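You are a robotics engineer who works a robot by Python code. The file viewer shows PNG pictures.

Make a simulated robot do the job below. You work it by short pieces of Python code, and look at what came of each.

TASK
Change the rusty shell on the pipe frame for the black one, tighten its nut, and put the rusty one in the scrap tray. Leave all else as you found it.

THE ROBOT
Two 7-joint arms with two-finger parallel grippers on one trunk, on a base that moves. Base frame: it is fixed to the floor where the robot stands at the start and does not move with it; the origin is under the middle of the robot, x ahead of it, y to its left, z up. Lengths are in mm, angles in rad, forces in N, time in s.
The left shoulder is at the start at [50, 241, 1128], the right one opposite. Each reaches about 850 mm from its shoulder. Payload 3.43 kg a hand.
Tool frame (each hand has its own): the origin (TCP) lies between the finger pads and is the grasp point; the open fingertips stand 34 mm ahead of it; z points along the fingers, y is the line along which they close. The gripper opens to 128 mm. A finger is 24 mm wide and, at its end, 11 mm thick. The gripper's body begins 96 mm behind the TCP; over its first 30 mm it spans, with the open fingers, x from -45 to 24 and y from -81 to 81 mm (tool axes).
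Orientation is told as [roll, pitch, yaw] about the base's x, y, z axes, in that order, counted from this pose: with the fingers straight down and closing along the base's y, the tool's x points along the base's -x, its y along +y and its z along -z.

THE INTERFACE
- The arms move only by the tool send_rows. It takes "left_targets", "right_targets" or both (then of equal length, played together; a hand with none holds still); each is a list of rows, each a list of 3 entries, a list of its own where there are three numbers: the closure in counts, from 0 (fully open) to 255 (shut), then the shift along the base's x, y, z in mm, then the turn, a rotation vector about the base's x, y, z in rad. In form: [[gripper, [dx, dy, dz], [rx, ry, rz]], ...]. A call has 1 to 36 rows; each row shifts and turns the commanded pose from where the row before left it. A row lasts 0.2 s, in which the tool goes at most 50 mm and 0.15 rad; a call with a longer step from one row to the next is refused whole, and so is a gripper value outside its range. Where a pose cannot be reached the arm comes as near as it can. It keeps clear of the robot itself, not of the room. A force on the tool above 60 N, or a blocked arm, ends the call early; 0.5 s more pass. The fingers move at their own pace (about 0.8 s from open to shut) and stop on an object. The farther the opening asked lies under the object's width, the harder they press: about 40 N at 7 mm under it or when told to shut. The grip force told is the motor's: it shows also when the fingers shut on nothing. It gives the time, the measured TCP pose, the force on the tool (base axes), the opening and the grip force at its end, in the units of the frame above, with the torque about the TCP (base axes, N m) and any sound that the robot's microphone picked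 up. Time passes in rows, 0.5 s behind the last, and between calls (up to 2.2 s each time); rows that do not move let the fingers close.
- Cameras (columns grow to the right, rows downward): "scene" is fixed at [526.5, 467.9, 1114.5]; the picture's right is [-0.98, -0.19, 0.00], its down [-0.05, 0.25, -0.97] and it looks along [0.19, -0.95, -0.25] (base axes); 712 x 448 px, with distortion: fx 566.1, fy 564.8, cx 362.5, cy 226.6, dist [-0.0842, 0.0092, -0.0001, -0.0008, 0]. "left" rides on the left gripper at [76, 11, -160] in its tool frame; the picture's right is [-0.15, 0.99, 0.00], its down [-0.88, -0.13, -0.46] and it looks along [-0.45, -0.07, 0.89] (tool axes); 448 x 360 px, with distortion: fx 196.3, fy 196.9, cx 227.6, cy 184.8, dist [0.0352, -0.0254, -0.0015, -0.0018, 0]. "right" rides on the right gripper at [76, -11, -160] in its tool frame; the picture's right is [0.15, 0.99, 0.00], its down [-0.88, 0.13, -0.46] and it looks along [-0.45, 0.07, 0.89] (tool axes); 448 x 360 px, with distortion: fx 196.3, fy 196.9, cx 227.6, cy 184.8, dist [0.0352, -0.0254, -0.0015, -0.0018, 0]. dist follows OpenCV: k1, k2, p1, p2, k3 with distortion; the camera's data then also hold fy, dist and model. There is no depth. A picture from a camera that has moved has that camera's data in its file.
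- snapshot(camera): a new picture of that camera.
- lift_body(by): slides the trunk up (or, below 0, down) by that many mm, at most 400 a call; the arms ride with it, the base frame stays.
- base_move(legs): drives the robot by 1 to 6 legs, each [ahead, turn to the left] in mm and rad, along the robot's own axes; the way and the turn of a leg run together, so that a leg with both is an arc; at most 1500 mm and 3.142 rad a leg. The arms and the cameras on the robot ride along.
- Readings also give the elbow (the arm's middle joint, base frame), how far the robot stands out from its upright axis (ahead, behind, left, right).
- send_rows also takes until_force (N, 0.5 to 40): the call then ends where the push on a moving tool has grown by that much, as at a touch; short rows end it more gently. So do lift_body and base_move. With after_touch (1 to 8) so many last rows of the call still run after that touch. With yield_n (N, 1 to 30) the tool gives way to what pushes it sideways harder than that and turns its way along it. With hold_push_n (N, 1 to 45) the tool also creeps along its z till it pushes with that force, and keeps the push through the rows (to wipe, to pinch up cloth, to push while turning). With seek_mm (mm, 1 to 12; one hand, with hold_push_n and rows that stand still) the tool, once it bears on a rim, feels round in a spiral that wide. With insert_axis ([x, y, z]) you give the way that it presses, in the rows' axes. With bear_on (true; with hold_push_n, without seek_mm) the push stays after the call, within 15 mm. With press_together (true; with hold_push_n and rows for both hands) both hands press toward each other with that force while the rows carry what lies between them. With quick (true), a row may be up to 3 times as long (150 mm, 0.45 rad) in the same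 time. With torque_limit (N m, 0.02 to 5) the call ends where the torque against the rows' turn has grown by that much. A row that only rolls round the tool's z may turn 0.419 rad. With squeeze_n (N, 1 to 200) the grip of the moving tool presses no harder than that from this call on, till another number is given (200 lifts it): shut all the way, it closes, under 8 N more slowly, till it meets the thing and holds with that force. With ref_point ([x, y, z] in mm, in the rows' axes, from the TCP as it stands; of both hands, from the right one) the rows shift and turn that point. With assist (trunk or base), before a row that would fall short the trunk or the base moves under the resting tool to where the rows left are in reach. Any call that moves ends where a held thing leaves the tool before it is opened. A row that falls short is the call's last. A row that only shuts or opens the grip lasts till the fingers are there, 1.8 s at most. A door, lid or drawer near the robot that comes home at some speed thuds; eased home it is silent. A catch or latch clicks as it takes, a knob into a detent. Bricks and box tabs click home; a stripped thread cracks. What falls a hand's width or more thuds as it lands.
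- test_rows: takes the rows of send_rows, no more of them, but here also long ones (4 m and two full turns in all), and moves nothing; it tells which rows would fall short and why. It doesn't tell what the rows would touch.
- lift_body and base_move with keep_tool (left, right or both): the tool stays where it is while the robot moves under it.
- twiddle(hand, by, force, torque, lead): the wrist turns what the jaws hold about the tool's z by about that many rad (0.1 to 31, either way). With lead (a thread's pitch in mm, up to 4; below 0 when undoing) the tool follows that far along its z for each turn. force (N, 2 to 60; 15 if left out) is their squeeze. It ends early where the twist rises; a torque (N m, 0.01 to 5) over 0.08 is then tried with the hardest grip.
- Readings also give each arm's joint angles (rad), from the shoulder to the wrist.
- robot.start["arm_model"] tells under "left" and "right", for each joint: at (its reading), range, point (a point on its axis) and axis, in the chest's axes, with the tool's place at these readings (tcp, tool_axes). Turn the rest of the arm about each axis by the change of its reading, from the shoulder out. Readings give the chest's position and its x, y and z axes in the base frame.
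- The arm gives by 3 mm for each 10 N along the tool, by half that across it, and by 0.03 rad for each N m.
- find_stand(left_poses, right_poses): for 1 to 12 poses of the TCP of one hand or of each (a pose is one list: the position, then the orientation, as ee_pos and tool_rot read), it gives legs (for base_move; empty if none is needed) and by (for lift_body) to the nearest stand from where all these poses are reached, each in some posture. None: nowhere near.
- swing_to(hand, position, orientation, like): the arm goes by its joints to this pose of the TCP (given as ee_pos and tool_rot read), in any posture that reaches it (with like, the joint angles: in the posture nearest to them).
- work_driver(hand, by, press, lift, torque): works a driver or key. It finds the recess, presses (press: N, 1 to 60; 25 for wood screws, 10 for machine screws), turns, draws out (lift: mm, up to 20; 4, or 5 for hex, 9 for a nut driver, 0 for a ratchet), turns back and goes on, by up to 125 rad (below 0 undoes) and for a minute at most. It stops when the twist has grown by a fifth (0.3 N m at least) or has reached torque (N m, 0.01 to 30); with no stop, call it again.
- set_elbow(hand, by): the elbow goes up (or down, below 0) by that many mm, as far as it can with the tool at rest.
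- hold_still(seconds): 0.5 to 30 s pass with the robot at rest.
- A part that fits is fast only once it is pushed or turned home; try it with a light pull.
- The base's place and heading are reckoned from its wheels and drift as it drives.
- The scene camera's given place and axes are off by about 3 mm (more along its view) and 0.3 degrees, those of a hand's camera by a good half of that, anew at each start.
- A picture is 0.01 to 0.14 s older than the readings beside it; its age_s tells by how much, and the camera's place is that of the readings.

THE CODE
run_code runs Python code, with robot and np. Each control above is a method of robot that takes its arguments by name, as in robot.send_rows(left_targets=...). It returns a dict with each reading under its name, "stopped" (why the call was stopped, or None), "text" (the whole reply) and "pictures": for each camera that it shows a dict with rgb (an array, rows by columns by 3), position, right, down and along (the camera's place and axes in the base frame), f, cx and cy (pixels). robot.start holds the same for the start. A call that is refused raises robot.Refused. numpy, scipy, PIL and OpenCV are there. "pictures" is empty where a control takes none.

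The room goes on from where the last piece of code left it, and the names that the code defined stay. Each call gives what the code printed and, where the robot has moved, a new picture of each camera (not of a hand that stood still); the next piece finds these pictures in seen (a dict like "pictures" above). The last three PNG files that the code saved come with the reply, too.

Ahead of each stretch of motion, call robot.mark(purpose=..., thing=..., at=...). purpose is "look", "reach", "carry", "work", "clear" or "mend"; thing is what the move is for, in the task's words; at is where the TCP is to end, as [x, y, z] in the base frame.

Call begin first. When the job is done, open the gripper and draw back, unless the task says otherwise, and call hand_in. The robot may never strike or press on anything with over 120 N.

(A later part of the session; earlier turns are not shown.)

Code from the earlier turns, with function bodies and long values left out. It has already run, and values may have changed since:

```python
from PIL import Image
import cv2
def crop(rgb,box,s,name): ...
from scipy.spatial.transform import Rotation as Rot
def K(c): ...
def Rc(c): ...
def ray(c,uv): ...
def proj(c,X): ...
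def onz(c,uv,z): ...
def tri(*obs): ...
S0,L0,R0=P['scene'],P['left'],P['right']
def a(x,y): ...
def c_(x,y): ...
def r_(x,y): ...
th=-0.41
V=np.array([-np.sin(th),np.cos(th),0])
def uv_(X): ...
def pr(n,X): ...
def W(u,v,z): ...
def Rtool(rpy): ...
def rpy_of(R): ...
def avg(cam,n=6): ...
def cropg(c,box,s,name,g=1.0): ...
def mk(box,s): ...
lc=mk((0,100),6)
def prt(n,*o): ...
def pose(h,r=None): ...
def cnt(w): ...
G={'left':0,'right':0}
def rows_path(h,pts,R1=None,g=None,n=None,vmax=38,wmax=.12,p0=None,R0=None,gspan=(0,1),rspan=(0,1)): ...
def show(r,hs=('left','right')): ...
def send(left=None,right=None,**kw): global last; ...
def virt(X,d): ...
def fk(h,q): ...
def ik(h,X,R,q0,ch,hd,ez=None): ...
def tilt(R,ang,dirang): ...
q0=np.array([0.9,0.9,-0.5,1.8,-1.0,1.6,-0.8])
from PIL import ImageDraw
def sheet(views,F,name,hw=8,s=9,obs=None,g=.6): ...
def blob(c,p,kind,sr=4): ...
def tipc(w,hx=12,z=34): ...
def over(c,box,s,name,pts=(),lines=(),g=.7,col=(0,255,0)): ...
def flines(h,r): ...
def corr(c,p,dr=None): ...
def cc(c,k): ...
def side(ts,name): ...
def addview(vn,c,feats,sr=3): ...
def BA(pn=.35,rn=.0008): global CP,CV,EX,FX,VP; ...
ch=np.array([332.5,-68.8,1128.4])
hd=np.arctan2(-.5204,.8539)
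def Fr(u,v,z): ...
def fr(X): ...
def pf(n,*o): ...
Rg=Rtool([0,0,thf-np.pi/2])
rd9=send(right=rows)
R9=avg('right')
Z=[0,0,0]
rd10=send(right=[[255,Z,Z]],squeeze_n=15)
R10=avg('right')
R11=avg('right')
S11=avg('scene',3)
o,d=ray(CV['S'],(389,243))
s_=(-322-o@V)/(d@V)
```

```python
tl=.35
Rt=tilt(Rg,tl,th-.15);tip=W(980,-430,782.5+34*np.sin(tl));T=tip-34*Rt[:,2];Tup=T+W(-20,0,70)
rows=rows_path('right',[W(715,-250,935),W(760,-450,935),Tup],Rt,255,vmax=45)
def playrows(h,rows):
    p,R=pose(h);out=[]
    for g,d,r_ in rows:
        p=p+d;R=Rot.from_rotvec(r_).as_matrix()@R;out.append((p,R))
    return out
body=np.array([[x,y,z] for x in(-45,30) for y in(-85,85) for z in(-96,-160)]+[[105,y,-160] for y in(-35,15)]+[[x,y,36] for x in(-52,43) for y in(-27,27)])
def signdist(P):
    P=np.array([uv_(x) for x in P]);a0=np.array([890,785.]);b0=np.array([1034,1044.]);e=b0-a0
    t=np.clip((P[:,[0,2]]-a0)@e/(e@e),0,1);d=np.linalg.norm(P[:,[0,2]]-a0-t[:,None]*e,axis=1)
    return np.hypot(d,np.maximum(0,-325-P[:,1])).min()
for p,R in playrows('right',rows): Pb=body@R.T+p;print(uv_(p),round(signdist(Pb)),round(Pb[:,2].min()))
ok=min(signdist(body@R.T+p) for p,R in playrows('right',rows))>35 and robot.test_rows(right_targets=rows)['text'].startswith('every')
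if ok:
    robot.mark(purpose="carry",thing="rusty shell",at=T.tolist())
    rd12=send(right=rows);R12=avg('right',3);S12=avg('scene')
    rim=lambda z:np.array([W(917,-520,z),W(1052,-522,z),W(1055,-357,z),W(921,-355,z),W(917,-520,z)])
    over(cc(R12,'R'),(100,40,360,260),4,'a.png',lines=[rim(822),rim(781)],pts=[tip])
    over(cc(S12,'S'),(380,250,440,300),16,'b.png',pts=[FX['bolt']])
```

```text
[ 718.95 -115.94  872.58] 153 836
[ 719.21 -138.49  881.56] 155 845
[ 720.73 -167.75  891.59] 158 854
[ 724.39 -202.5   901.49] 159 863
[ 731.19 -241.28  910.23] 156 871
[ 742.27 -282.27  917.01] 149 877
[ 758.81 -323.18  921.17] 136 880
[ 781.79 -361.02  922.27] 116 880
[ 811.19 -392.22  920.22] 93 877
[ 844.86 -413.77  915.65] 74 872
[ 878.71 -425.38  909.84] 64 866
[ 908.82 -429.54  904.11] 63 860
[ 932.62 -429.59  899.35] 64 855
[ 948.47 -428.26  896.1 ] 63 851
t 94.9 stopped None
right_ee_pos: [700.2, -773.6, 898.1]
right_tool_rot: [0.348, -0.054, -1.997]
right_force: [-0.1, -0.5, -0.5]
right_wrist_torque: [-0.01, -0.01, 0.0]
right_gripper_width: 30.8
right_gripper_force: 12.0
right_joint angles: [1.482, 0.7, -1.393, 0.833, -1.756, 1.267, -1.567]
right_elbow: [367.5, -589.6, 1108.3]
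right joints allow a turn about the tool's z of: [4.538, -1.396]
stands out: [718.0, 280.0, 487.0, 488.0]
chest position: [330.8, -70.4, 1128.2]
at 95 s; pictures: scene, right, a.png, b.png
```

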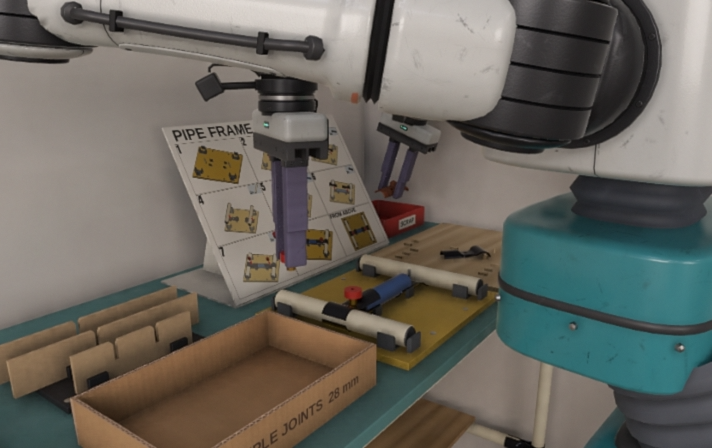

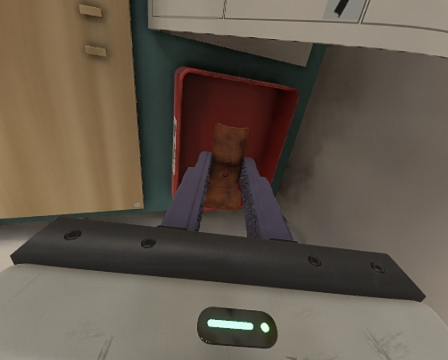

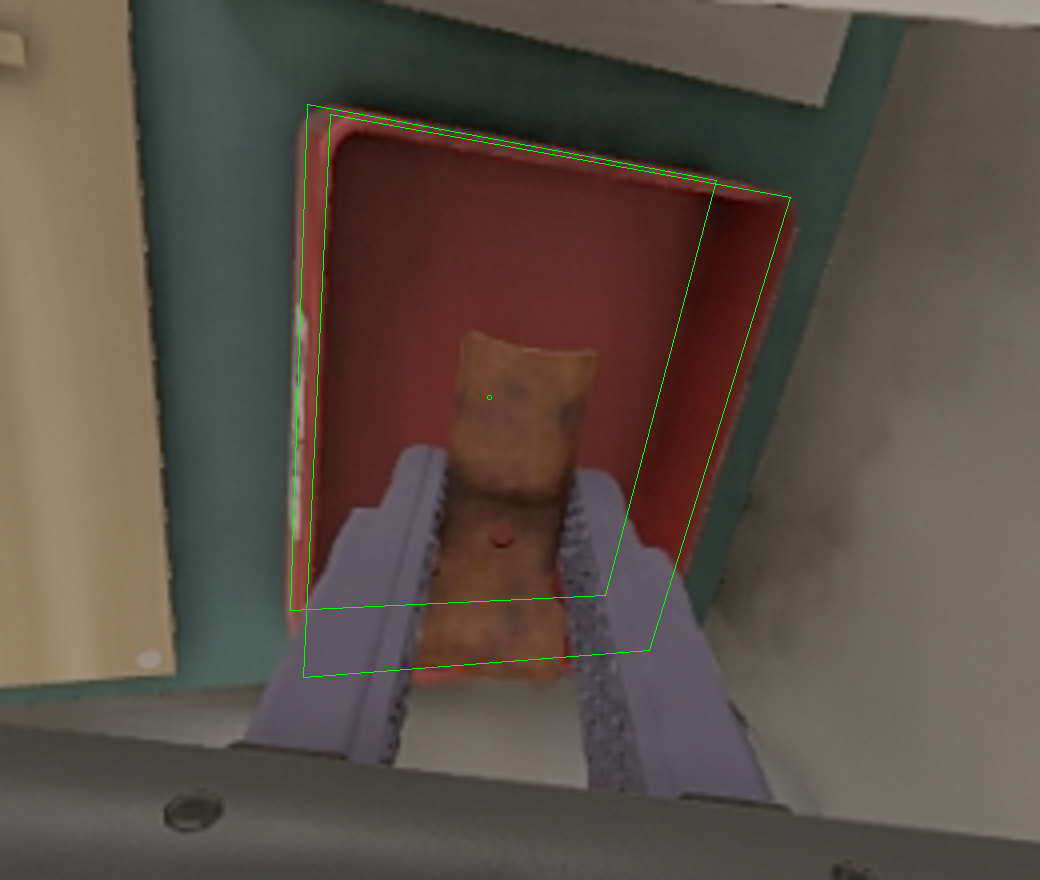

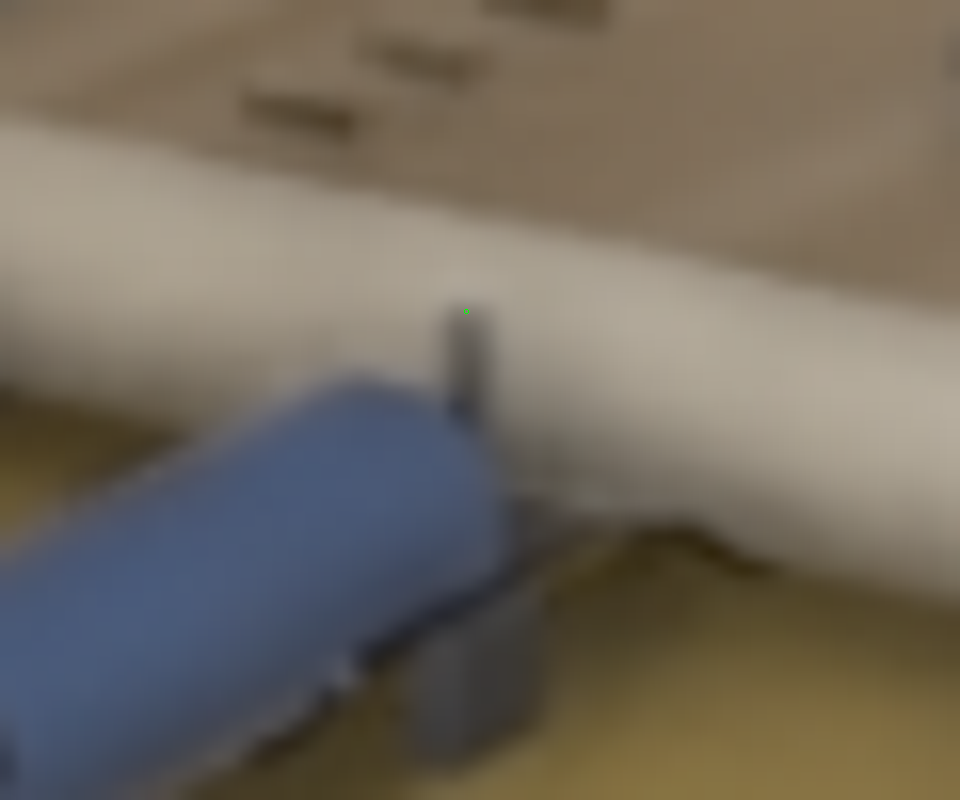

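```python
r=send(right=rows_path('right',[T],None,255,vmax=20),until_force=4);print(uv_(pose('right')[0]),uv_(T))
if pose('right')[0][2]<T[2]+8:
    robot.mark(purpose="clear",thing="rusty shell",at=Tup.tolist())
    rd13=send(right=[[cnt(44),Z,Z]])
    R13=avg('right',3);over(cc(R13,'R'),(100,40,360,260),4,'a.png')
# black shell pose from earlier views
bl={}
for vn in('L3','L4','L5','R1','R3'):
    c=CV[vn];p=proj(c,FX['h'])[0];print(vn,p)
def ortho(c,cen,ang,z,half=(60,45),s=8,g=.5):
    ex=np.array([np.cos(ang),np.sin(ang),0]);ey=np.array([-np.sin(ang),np.cos(ang),0])
    xs=(np.arange(2*half[0]*s)+.5)/s-half[0];ys=half[1]-(np.arange(2*half[1]*s)+.5)/s
    XX,YY=np.meshgrid(xs,ys);Pw=np.array([cen[0],cen[1],z])+XX[...,None]*ex+YY[...,None]*ey
    Xc=(Pw-c['position'])@Rc(c).T;x=Xc[...,0]/Xc[...,2];y=Xc[...,1]/Xc[...,2];k1,k2,p1,p2,_=c['dist'];r2=x*x+y*y;f=1+k1*r2+k2*r2*r2
    mx=c['f']*(x*f+2*p1*x*y+p2*(r2+2*x*x))+c['cx'];my=c['fy']*(y*f+p1*(r2+2*y*y)+2*p2*x*y)+c['cy']
    im=cv2.remap((255*(np.asarray(c['rgb'],float)/255)**g).astype(np.float32),mx.astype(np.float32),my.astype(np.float32),cv2.INTER_CUBIC)
    t=Image.fromarray(np.clip(im,0,255).astype(np.uint8));t.o=(half,s);return t
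def odraw(t,polys,col=(0,255,0)):
    half,s=t.o;d=ImageDraw.Draw(t)
    for l in polys:d.line([((x+half[0])*s,(half[1]-y)*s) for x,y in l],fill=col)
    return t
outline=[[(-9,15.4),(46,15.4),(46,-15.4),(-9,-15.4)],[(-18,20),(-44.5,20),(-44.5,-20),(-18,-20)],[(-2,0),(2,0)],[(0,-2),(0,2)]]
ba=th+0.84
ts=[odraw(ortho(CV[vn],FX['h'],ba,788.5,s=5),outline) for vn in('L3','L4','R1','R3')]
def grid(ts,name,nc=2):
    w,h=ts[0].size;im=Image.new('RGB',(w*nc,h*((len(ts)+nc-1)//nc)))
    for i,t in enumerate(ts):im.paste(t,((i%nc)*w,(i//nc)*h))
    im.save(name)
grid(ts,'b.png')
```

```text
t 98.9 stopped None
right_ee_pos: [716.1, -775.8, 825.8]
right_tool_rot: [0.352, -0.055, -1.998]
right_force: [0.5, -0.7, 2.7]
right_wrist_torque: [0.04, 0.02, -0.02]
right_gripper_width: 30.8
right_gripper_force: 12.0
right_joint angles: [1.372, 0.583, -1.396, 0.637, -1.752, 1.121, -1.646]
right_elbow: [395.8, -569.9, 1076.2]
right joints allow a turn about the tool's z of: [4.712, -1.222]
stands out: [734.0, 280.0, 487.0, 458.0]
chest position: [330.7, -70.2, 1128.2]
[ 965.99 -426.06  825.8 ] [ 968.47 -428.26  826.1 ]
t 99.7 stopped None
right_ee_pos: [716.8, -775.5, 826.5]
right_tool_rot: [0.347, -0.047, -1.998]
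right_force: [1.3, 0.0, 5.5]
right_mean force: [0.41, -0.18, 3.78]
right_wrist_torque: [0.1, 0.02, -0.02]
right_gripper_width: 43.3
right_gripper_force: 0.1
right_joint angles: [1.377, 0.574, -1.389, 0.611, -1.74, 1.131, -1.663]
right_elbow: [397.9, -569.9, 1077.8]
right joints allow a turn about the tool's z of: [4.712, -1.222]
stands out: [740.0, 280.0, 487.0, 457.0]
chest position: [330.7, -69.9, 1128.2]
L3 [ 80.07 165.89]
L4 [ 56.73 181.74]
L5 [390.92 183.56]
R1 [205.6  168.63]
R3 [239.86 193.14]
at 100 s; pictures: scene, right, a.png, b.png
```

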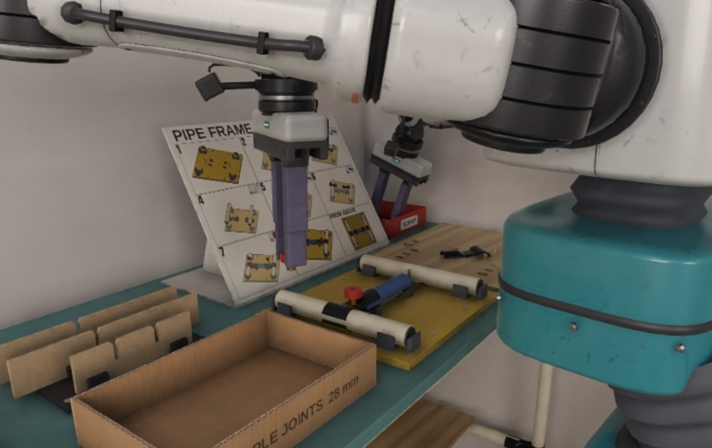

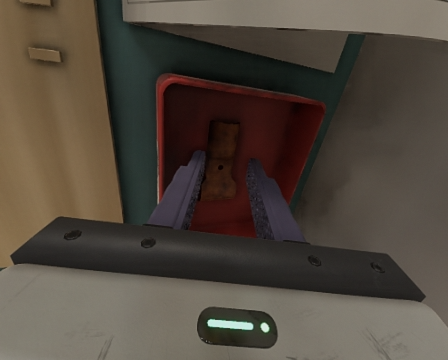

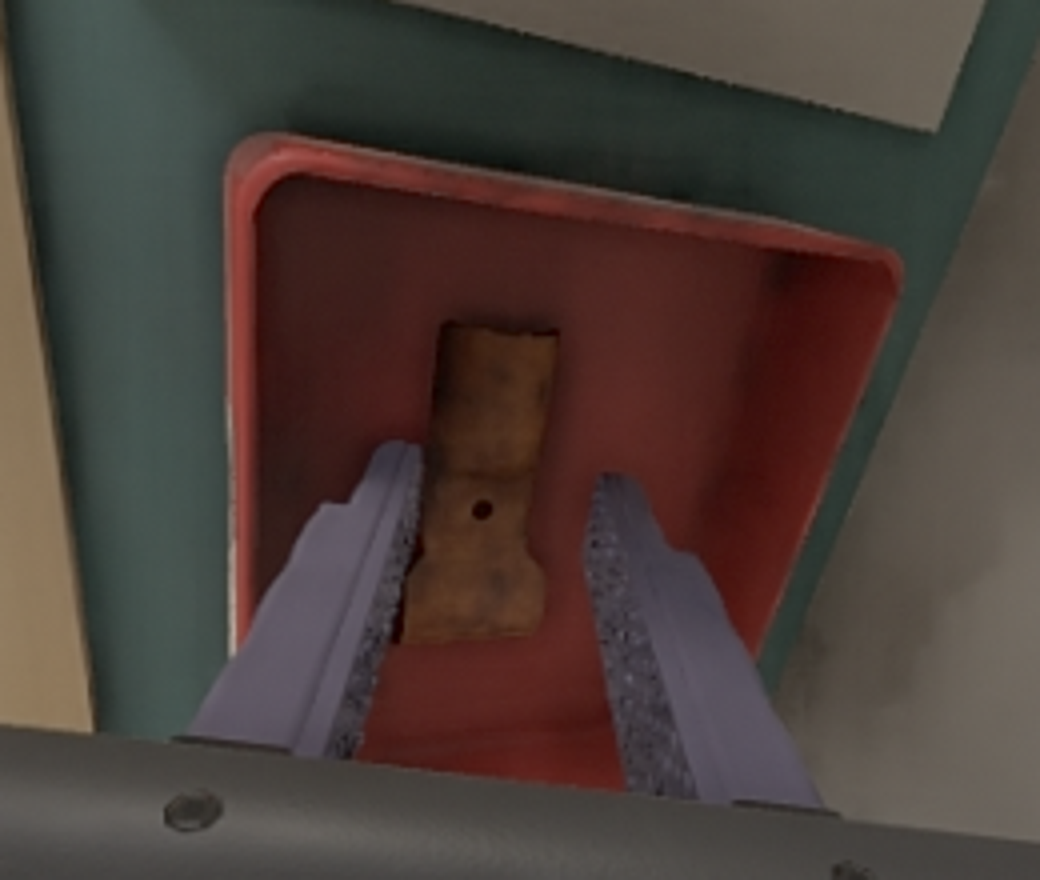

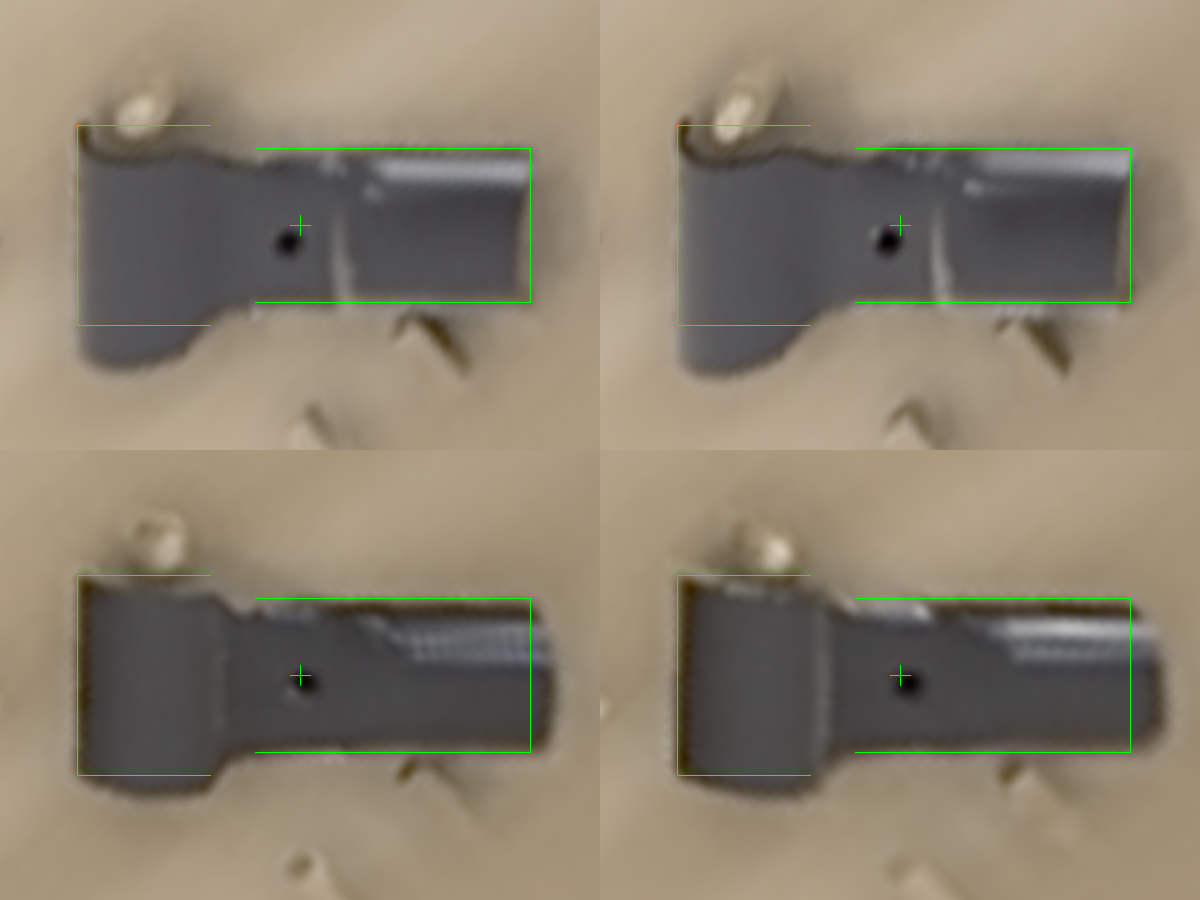

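```python
Hb=FX['h'].copy();eb=np.array([np.cos(ba),np.sin(ba),0]);nb=np.array([-np.sin(ba),np.cos(ba),0])
def Bk(x,y,z): return np.array([Hb[0],Hb[1],z])+eb*x+nb*y
def bk(X): d=np.array(X)-Hb;return np.array([d@eb,d@nb,X[2]])
Rb=Rtool([0,0,ba-np.pi]);p,R=pose('right');hovb=Bk(3,0,850)
rows=rows_path('right',[p+W(-10,0,110),W(900,-440,930),W(730,-350,940),hovb+[0,0,60],hovb],Rb,cnt(39),vmax=42,rspan=(.2,.9),gspan=(.3,.8))
for p_,R_ in playrows('right',rows): Pb=body@R_.T+p_;Tp=tipc(44)@R_.T+p_;print(uv_(p_),round(signdist(Pb)),uv_(Tp[Tp[:,2].argmin()]))
t=robot.test_rows(right_targets=rows)['text'];print(t)
ok=min(signdist(body@R.T+p) for p,R in playrows('right',rows))>35 and t.startswith('every')
if ok:
    robot.mark(purpose="reach",thing="black shell",at=Bk(3,0,821.5).tolist())
    rd14=send(right=rows);R14=avg('right');S14=avg('scene');print(bk(pose('right')[0]))
    fo=[[(-9,s*20),(15,s*20),(15,s*30.5),(-9,s*30.5),(-9,s*20)] for s in(1,-1)]
    odraw(ortho(cc(R14,'R'),Hb,ba,788.5,s=9),outline+fo).save('a.png')
    over(cc(S14,'S'),(425,205,505,277),13,'b.png',lines=flines('right',rd14),pts=[Hb])
```

```text
[ 964.87 -425.58  840.18] 67 [ 945.57 -415.29  796.47]
[ 960.3  -425.85  860.54] 67 [ 941.   -415.56  816.82]
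[ 948.8  -425.58  884.5 ] 61 [ 929.5  -415.29  840.79]
[ 926.12 -422.32  905.34] 57 [ 906.38 -410.36  862.26]
[ 895.2  -414.46  918.03] 54 [ 874.97 -399.56  876.1 ]
[ 861.29 -402.85  924.02] 60 [ 840.89 -384.86  883.41]
[ 827.13 -388.67  925.34] 77 [ 798.2  -389.91  885.96]
[ 794.47 -372.89  922.75] 96 [ 763.89 -370.12  884.72]
[ 765.01 -356.48  915.92] 115 [ 733.31 -349.83  879.31]
[ 741.22 -340.94  903.3 ] 128 [ 708.88 -330.71  868.1 ]
[ 727.47 -329.71  883.77] 130 [ 719.1  -306.09  849.77]
[ 723.84 -325.51  863.75] 125 [ 715.47 -301.89  829.75]
[ 723.53 -324.88  850.  ] 121 [ 715.16 -301.26  816.  ]
every row is in reach
t 102.8 stopped None
right_ee_pos: [534.5, -588.3, 851.1]
right_tool_rot: [0.001, -0.004, -2.706]
right_force: [0.0, 0.0, -0.1]
right_wrist_torque: [-0.02, 0.0, 0.0]
right_gripper_width: 40.9
right_gripper_force: 0.0
right_joint angles: [1.372, 1.126, -1.454, 1.815, -1.672, 1.538, -0.295]
right_elbow: [234.6, -611.8, 1101.2]
right joints allow a turn about the tool's z of: [3.316, -2.618]
stands out: [511.0, 280.0, 487.0, 576.0]
chest position: [330.9, -70.3, 1127.9]
[  2.59  -1.94 851.1 ]
at 103 s; pictures: scene, right, a.png, b.png
```

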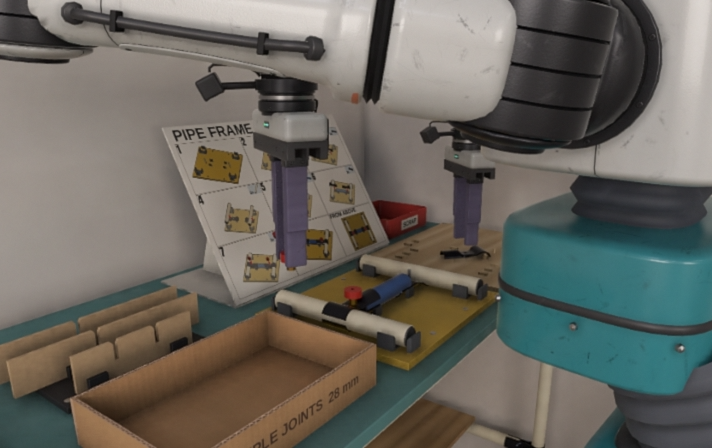

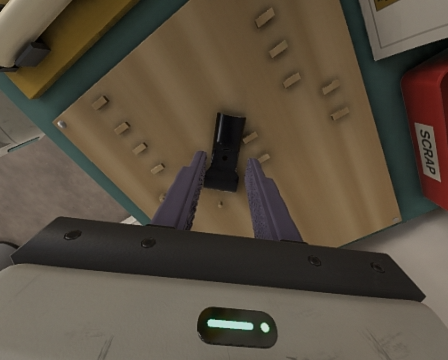

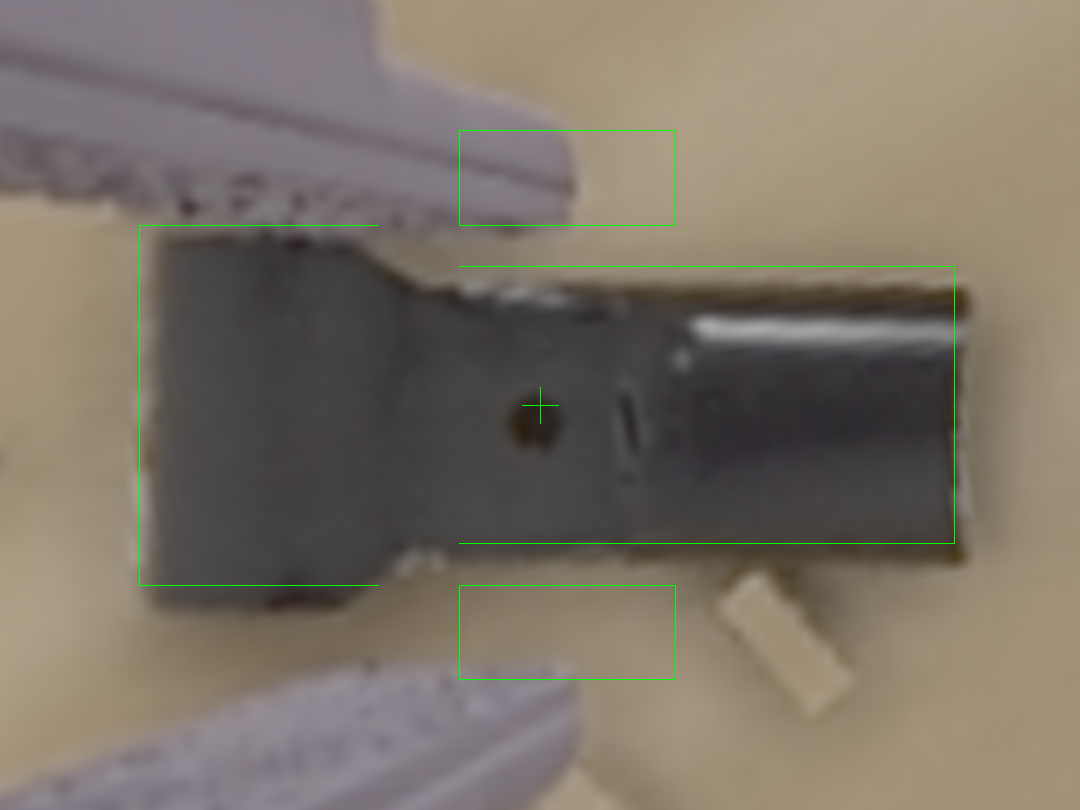

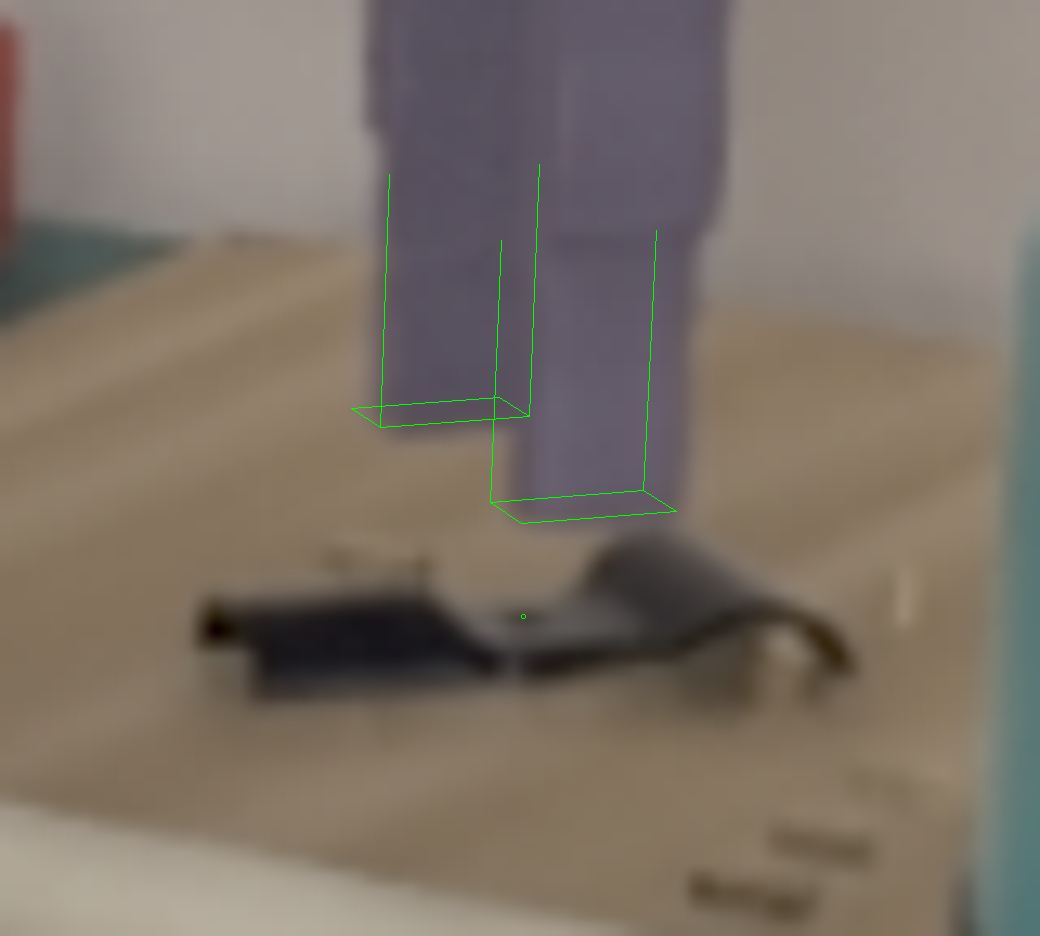

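```python
Rb=Rtool([0,0,-2.717]);g1=Bk(5,-2.2,824.5)
rows=rows_path('right',[g1+[0,0,12],g1],Rb,G['right'],vmax=8)+[[G['right'],[0,0,-1.0],Z]]*7
r=send(right=rows,until_force=2.5);print(bk(pose('right')[0]))
rd15=r;R15=avg('right');S15=avg('scene',3)
odraw(ortho(cc(R15,'R'),Hb,ba,788.5,s=9),outline+fo).save('a.png')
over(cc(S15,'S'),(425,215,505,277),13,'b.png',lines=flines('right',rd15),pts=[Hb])
```

```text
t 105.2 stopped stopped in row 9 (right hand): the force on the tool changed by as much as was asked; the commanded pose now lies on the row's line, as far along as the tool got
right_ee_pos: [536.6, -587.3, 823.3]
right_tool_rot: [-0.001, -0.004, -2.718]
right_force: [-1.1, 0.3, 0.7]
right_wrist_torque: [0.0, 0.0, -0.01]
right_gripper_width: 40.9
right_gripper_force: 0.1
right_joint angles: [1.319, 1.108, -1.473, 1.796, -1.709, 1.477, -0.283]
right_elbow: [237.7, -606.4, 1090.7]
right joints allow a turn about the tool's z of: [3.316, -2.618]
stands out: [511.0, 280.0, 487.0, 574.0]
chest position: [330.9, -70.3, 1127.9]
stopped in row 9 (right hand): the force on the tool changed by as much as was asked; the commanded pose now lies on the row's line, as far along as the tool got
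[  4.92  -1.91 823.3 ]
at 105 s; pictures: scene, right, a.png, b.png
```

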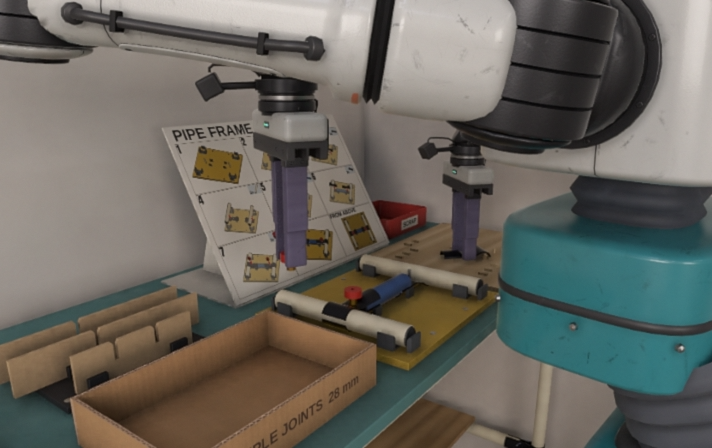

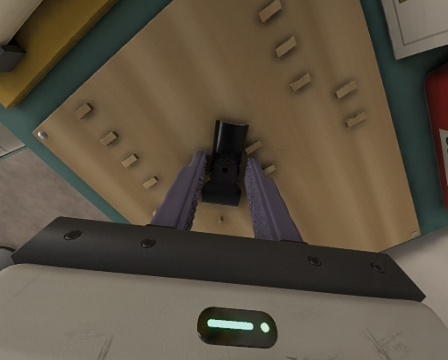

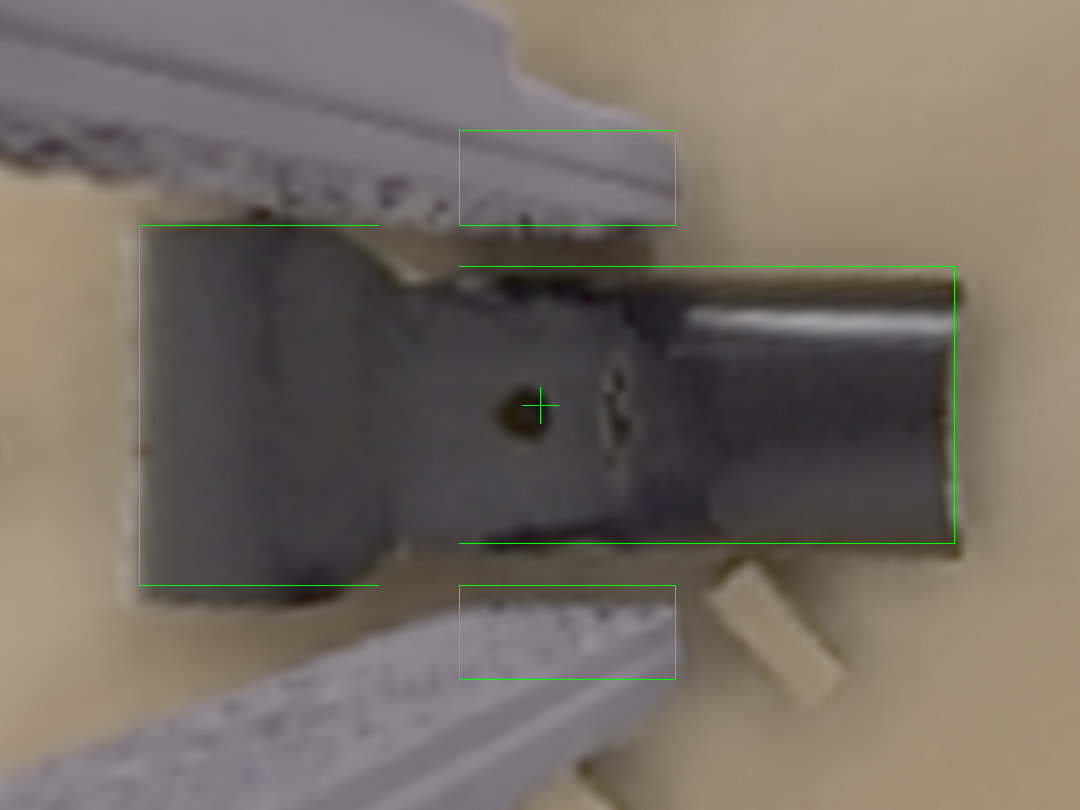

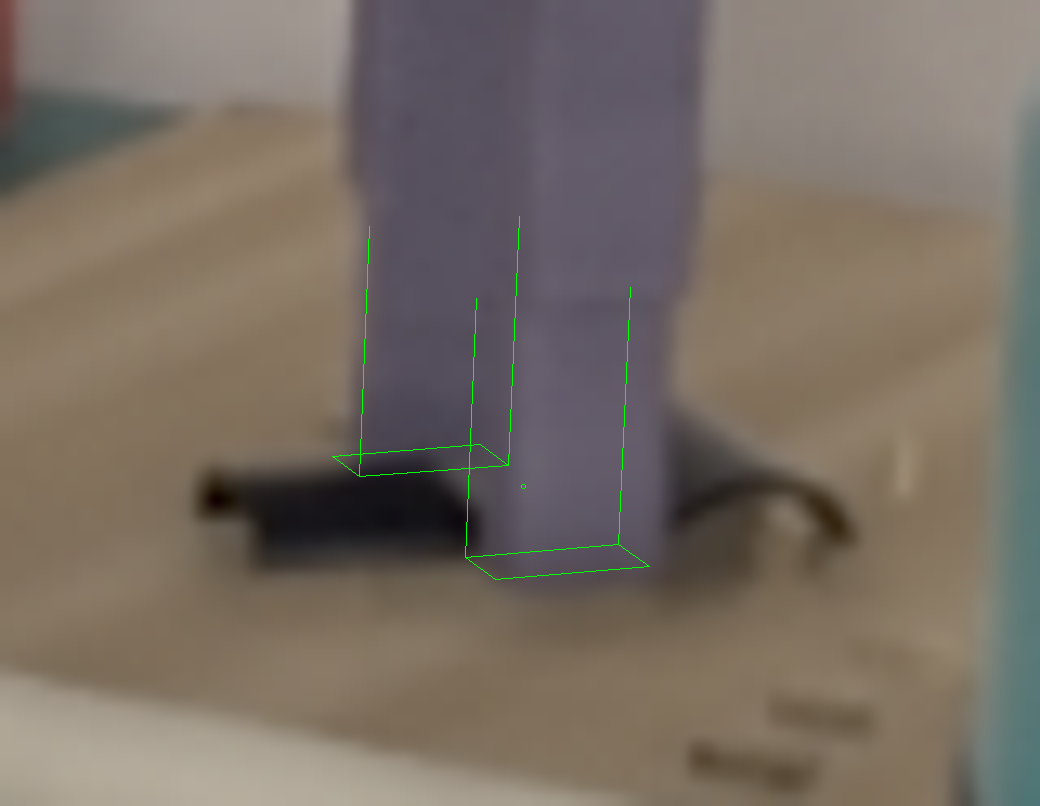

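```python
s_=robot.snapshot(camera='right');print([k for k in s_.keys()])
def tortho(c,rd,zt,h='right',s=9,g=.5):
    p,R=pose(h,rd);P0=p+R[:,2]*zt;return ortho(cc(c,h[0].upper()),P0,np.arctan2(R[1,0],R[0,0]),P0[2],half=(60,28),s=s,g=g)
ol=[[(x-5,y) for x,y in l] for l in outline]
grid([odraw(tortho(R10,rd10,32),ol),odraw(tortho(R15,rd15,32),ol)],'a.png',nc=1)
if 'right_force' in s_: print(np.mean([robot.snapshot(camera='right')['right_force'] for i in range(12)],0))
c=cc(R15,'R');print(proj(c,FX['b1']),blob(c,proj(c,FX['b1'])[0],'b',4),proj(c,FX['h']),blob(c,proj(c,FX['h'])[0],'h',3))
```

```text
['stopped', 'text', 'taken', 'pictures']
[[ 41.99 135.25]] [ 39.33 133.33] [[223.69 169.96]] [224.45 169.46]
at 105 s; pictures: a.png
```

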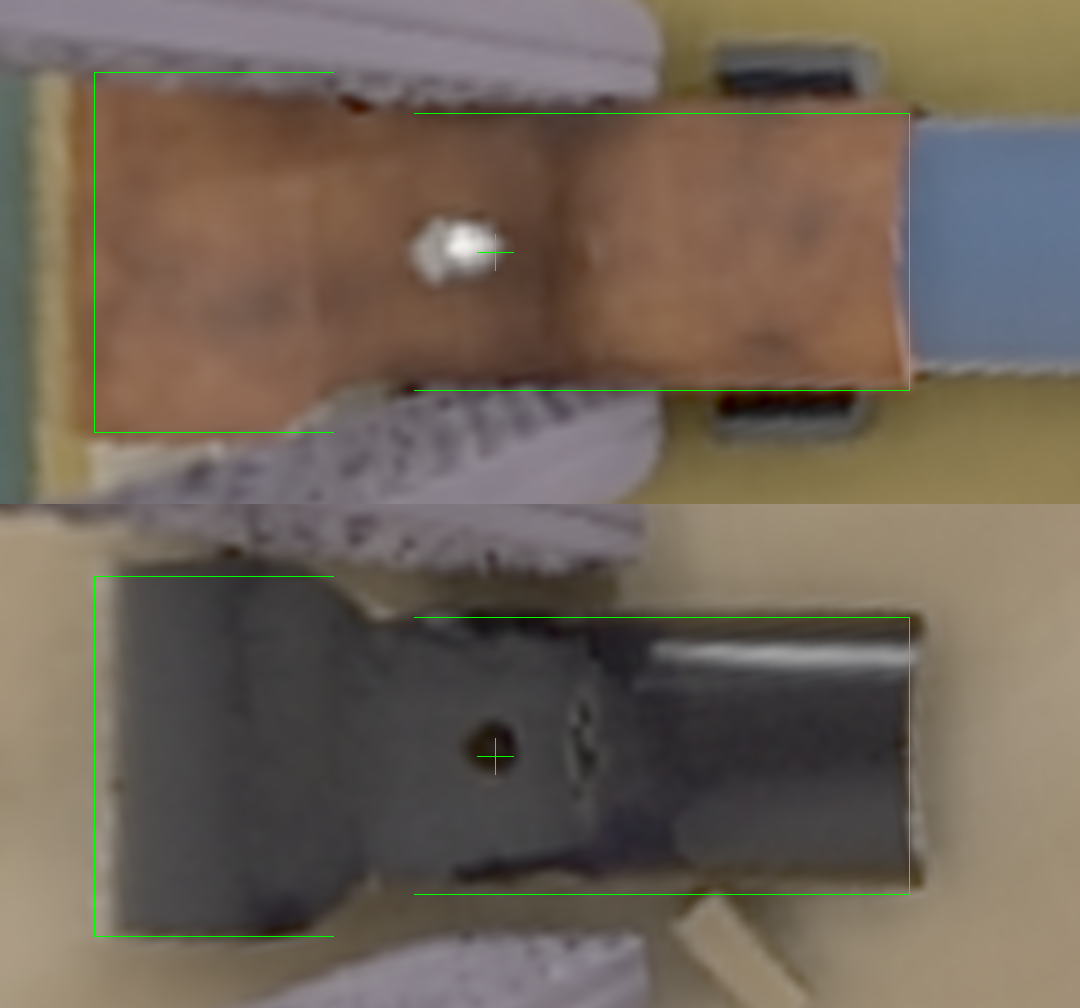

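```python
r=send(right=[[G['right'],[0,0,-1.0],Z]]*7,until_force=4);print(bk(pose('right')[0]))
rd16=r;R16=avg('right');S16=avg('scene',3)
def tcam(c,h='right'):
    """camera in tool frame (fixed)"""
    c0=(R0 if h=='right' else L0);p,R=pose(h,robot.start);d=dict(c0);d['rgb']=c['rgb']
    M=Rc(c0)@R;d.update(position=R.T@(c0['position']-p),right=M[0],down=M[1],along=M[2]);return cc(d,h[0].upper())
print(tcam(R16)['position'])
def cpose(c,h='right'):
    """tool pose implied by a (corrected) camera"""
    t=tcam(c,h);R=Rc(c).T@Rc(t);return c['position']-R@t['position'],R
for c,rd in((R9,rd9),(R10,rd10),(R14,rd14),(R15,rd15),(R16,rd16)):print(cpose(cc(c,'R'))[0]-pose('right',rd)[0])
def tortho(c,zt,h='right',s=9,g=.5,half=(60,28)):
    t=tcam(c,h);Fm=np.diag([1.,-1,-1]);d=dict(t);M=Rc(t)@Fm;d.update(position=Fm@t['position'],right=M[0],down=M[1],along=M[2])
    return ortho(d,[0,0],0,-zt,half=half,s=s,g=g)
grid([odraw(tortho(R10,32),ol),odraw(tortho(R16,32),ol)],'a.png',nc=1)
over(cc(S16,'S'),(425,215,505,277),13,'b.png',lines=flines('right',rd16),pts=[Hb])
```

```text
t 106.4 stopped stopped in row 3 (right hand): the force on the tool changed by as much as was asked; the commanded pose now lies on the row's line, as far along as the tool got
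right_ee_pos: [535.5, -587.6, 822.3]
right_tool_rot: [-0.001, -0.004, -2.718]
right_force: [0.5, 0.1, -0.8]
right_wrist_torque: [0.0, 0.0, 0.02]
right_gripper_width: 40.9
right_gripper_force: 0.0
right_joint angles: [1.318, 1.107, -1.471, 1.794, -1.71, 1.477, -0.283]
right_elbow: [240.1, -610.0, 1093.3]
right joints allow a turn about the tool's z of: [3.316, -2.618]
stands out: [512.0, 280.0, 487.0, 573.0]
chest position: [330.9, -70.3, 1127.9]
stopped in row 3 (right hand): the force on the tool changed by as much as was asked; the commanded pose now lies on the row's line, as far along as the tool got
[  3.79  -1.72 822.3 ]
[  74.76  -10.44 -157.74]
[-0.37  0.   -1.88]
[-0.37  0.01 -1.96]
[ 0.1  -2.43 -1.43]
[-1.21 -1.   -1.92]
[ 0.61 -0.92 -1.05]
at 106 s; pictures: scene, a.png, b.png
```

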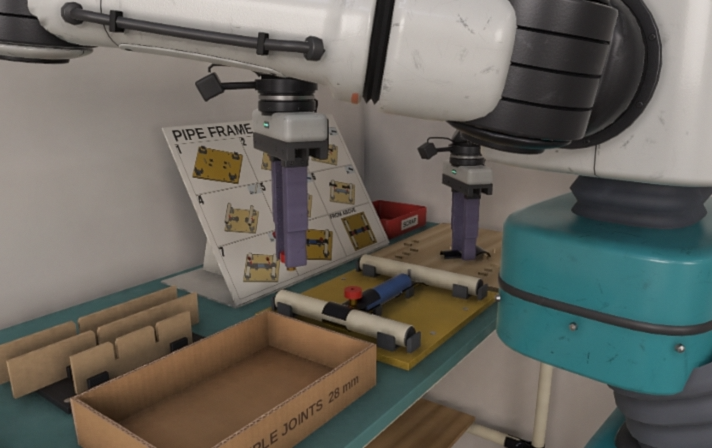

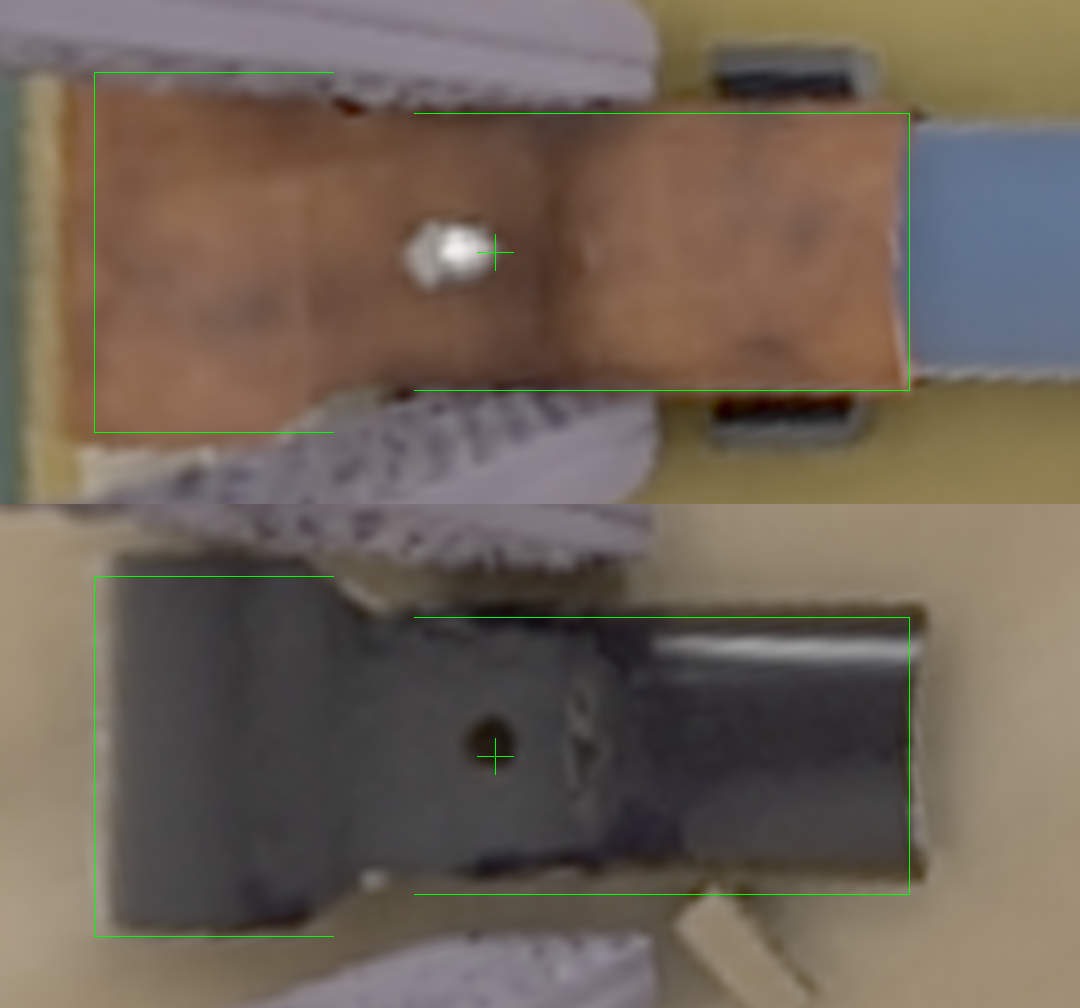

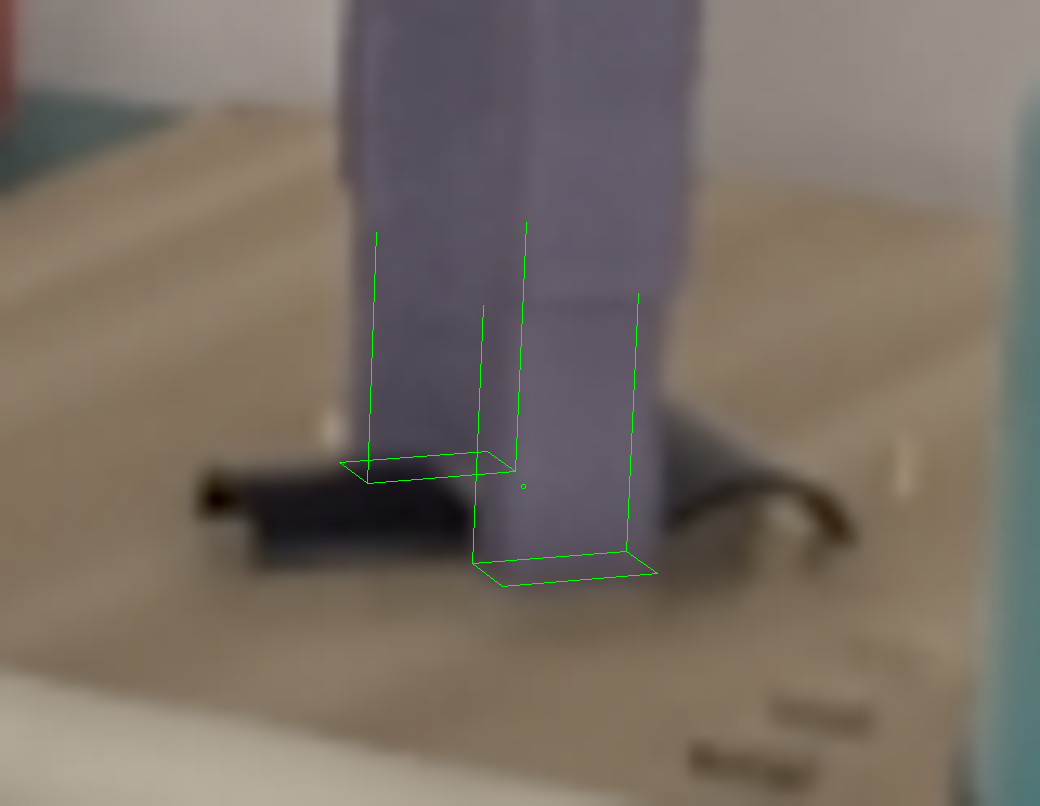

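```python
grid([odraw(tortho(R11,32,g=.7),ol),odraw(tortho(R16,32,g=.7),ol)],'a.png',nc=1)
fo2=[[(-8,s*21.3-1.2),(16,s*21.3-1.2),(16,s*32-1.2),(-8,s*32-1.2),(-8,s*21.3-1.2)] for s in(1,-1)]
grid([odraw(ortho(c,cen,ba,792,half=(50,55),s=6,g=.8),outline+fo2) for c,cen in((CV['R1'],Hb),(CV['L5'],Hb),(cc(R14,'R'),Bk(1.3,-2.2,0)),(CV['L4'],Hb))],'b.png')
```

```text
at 106 s; pictures: a.png, b.png
```

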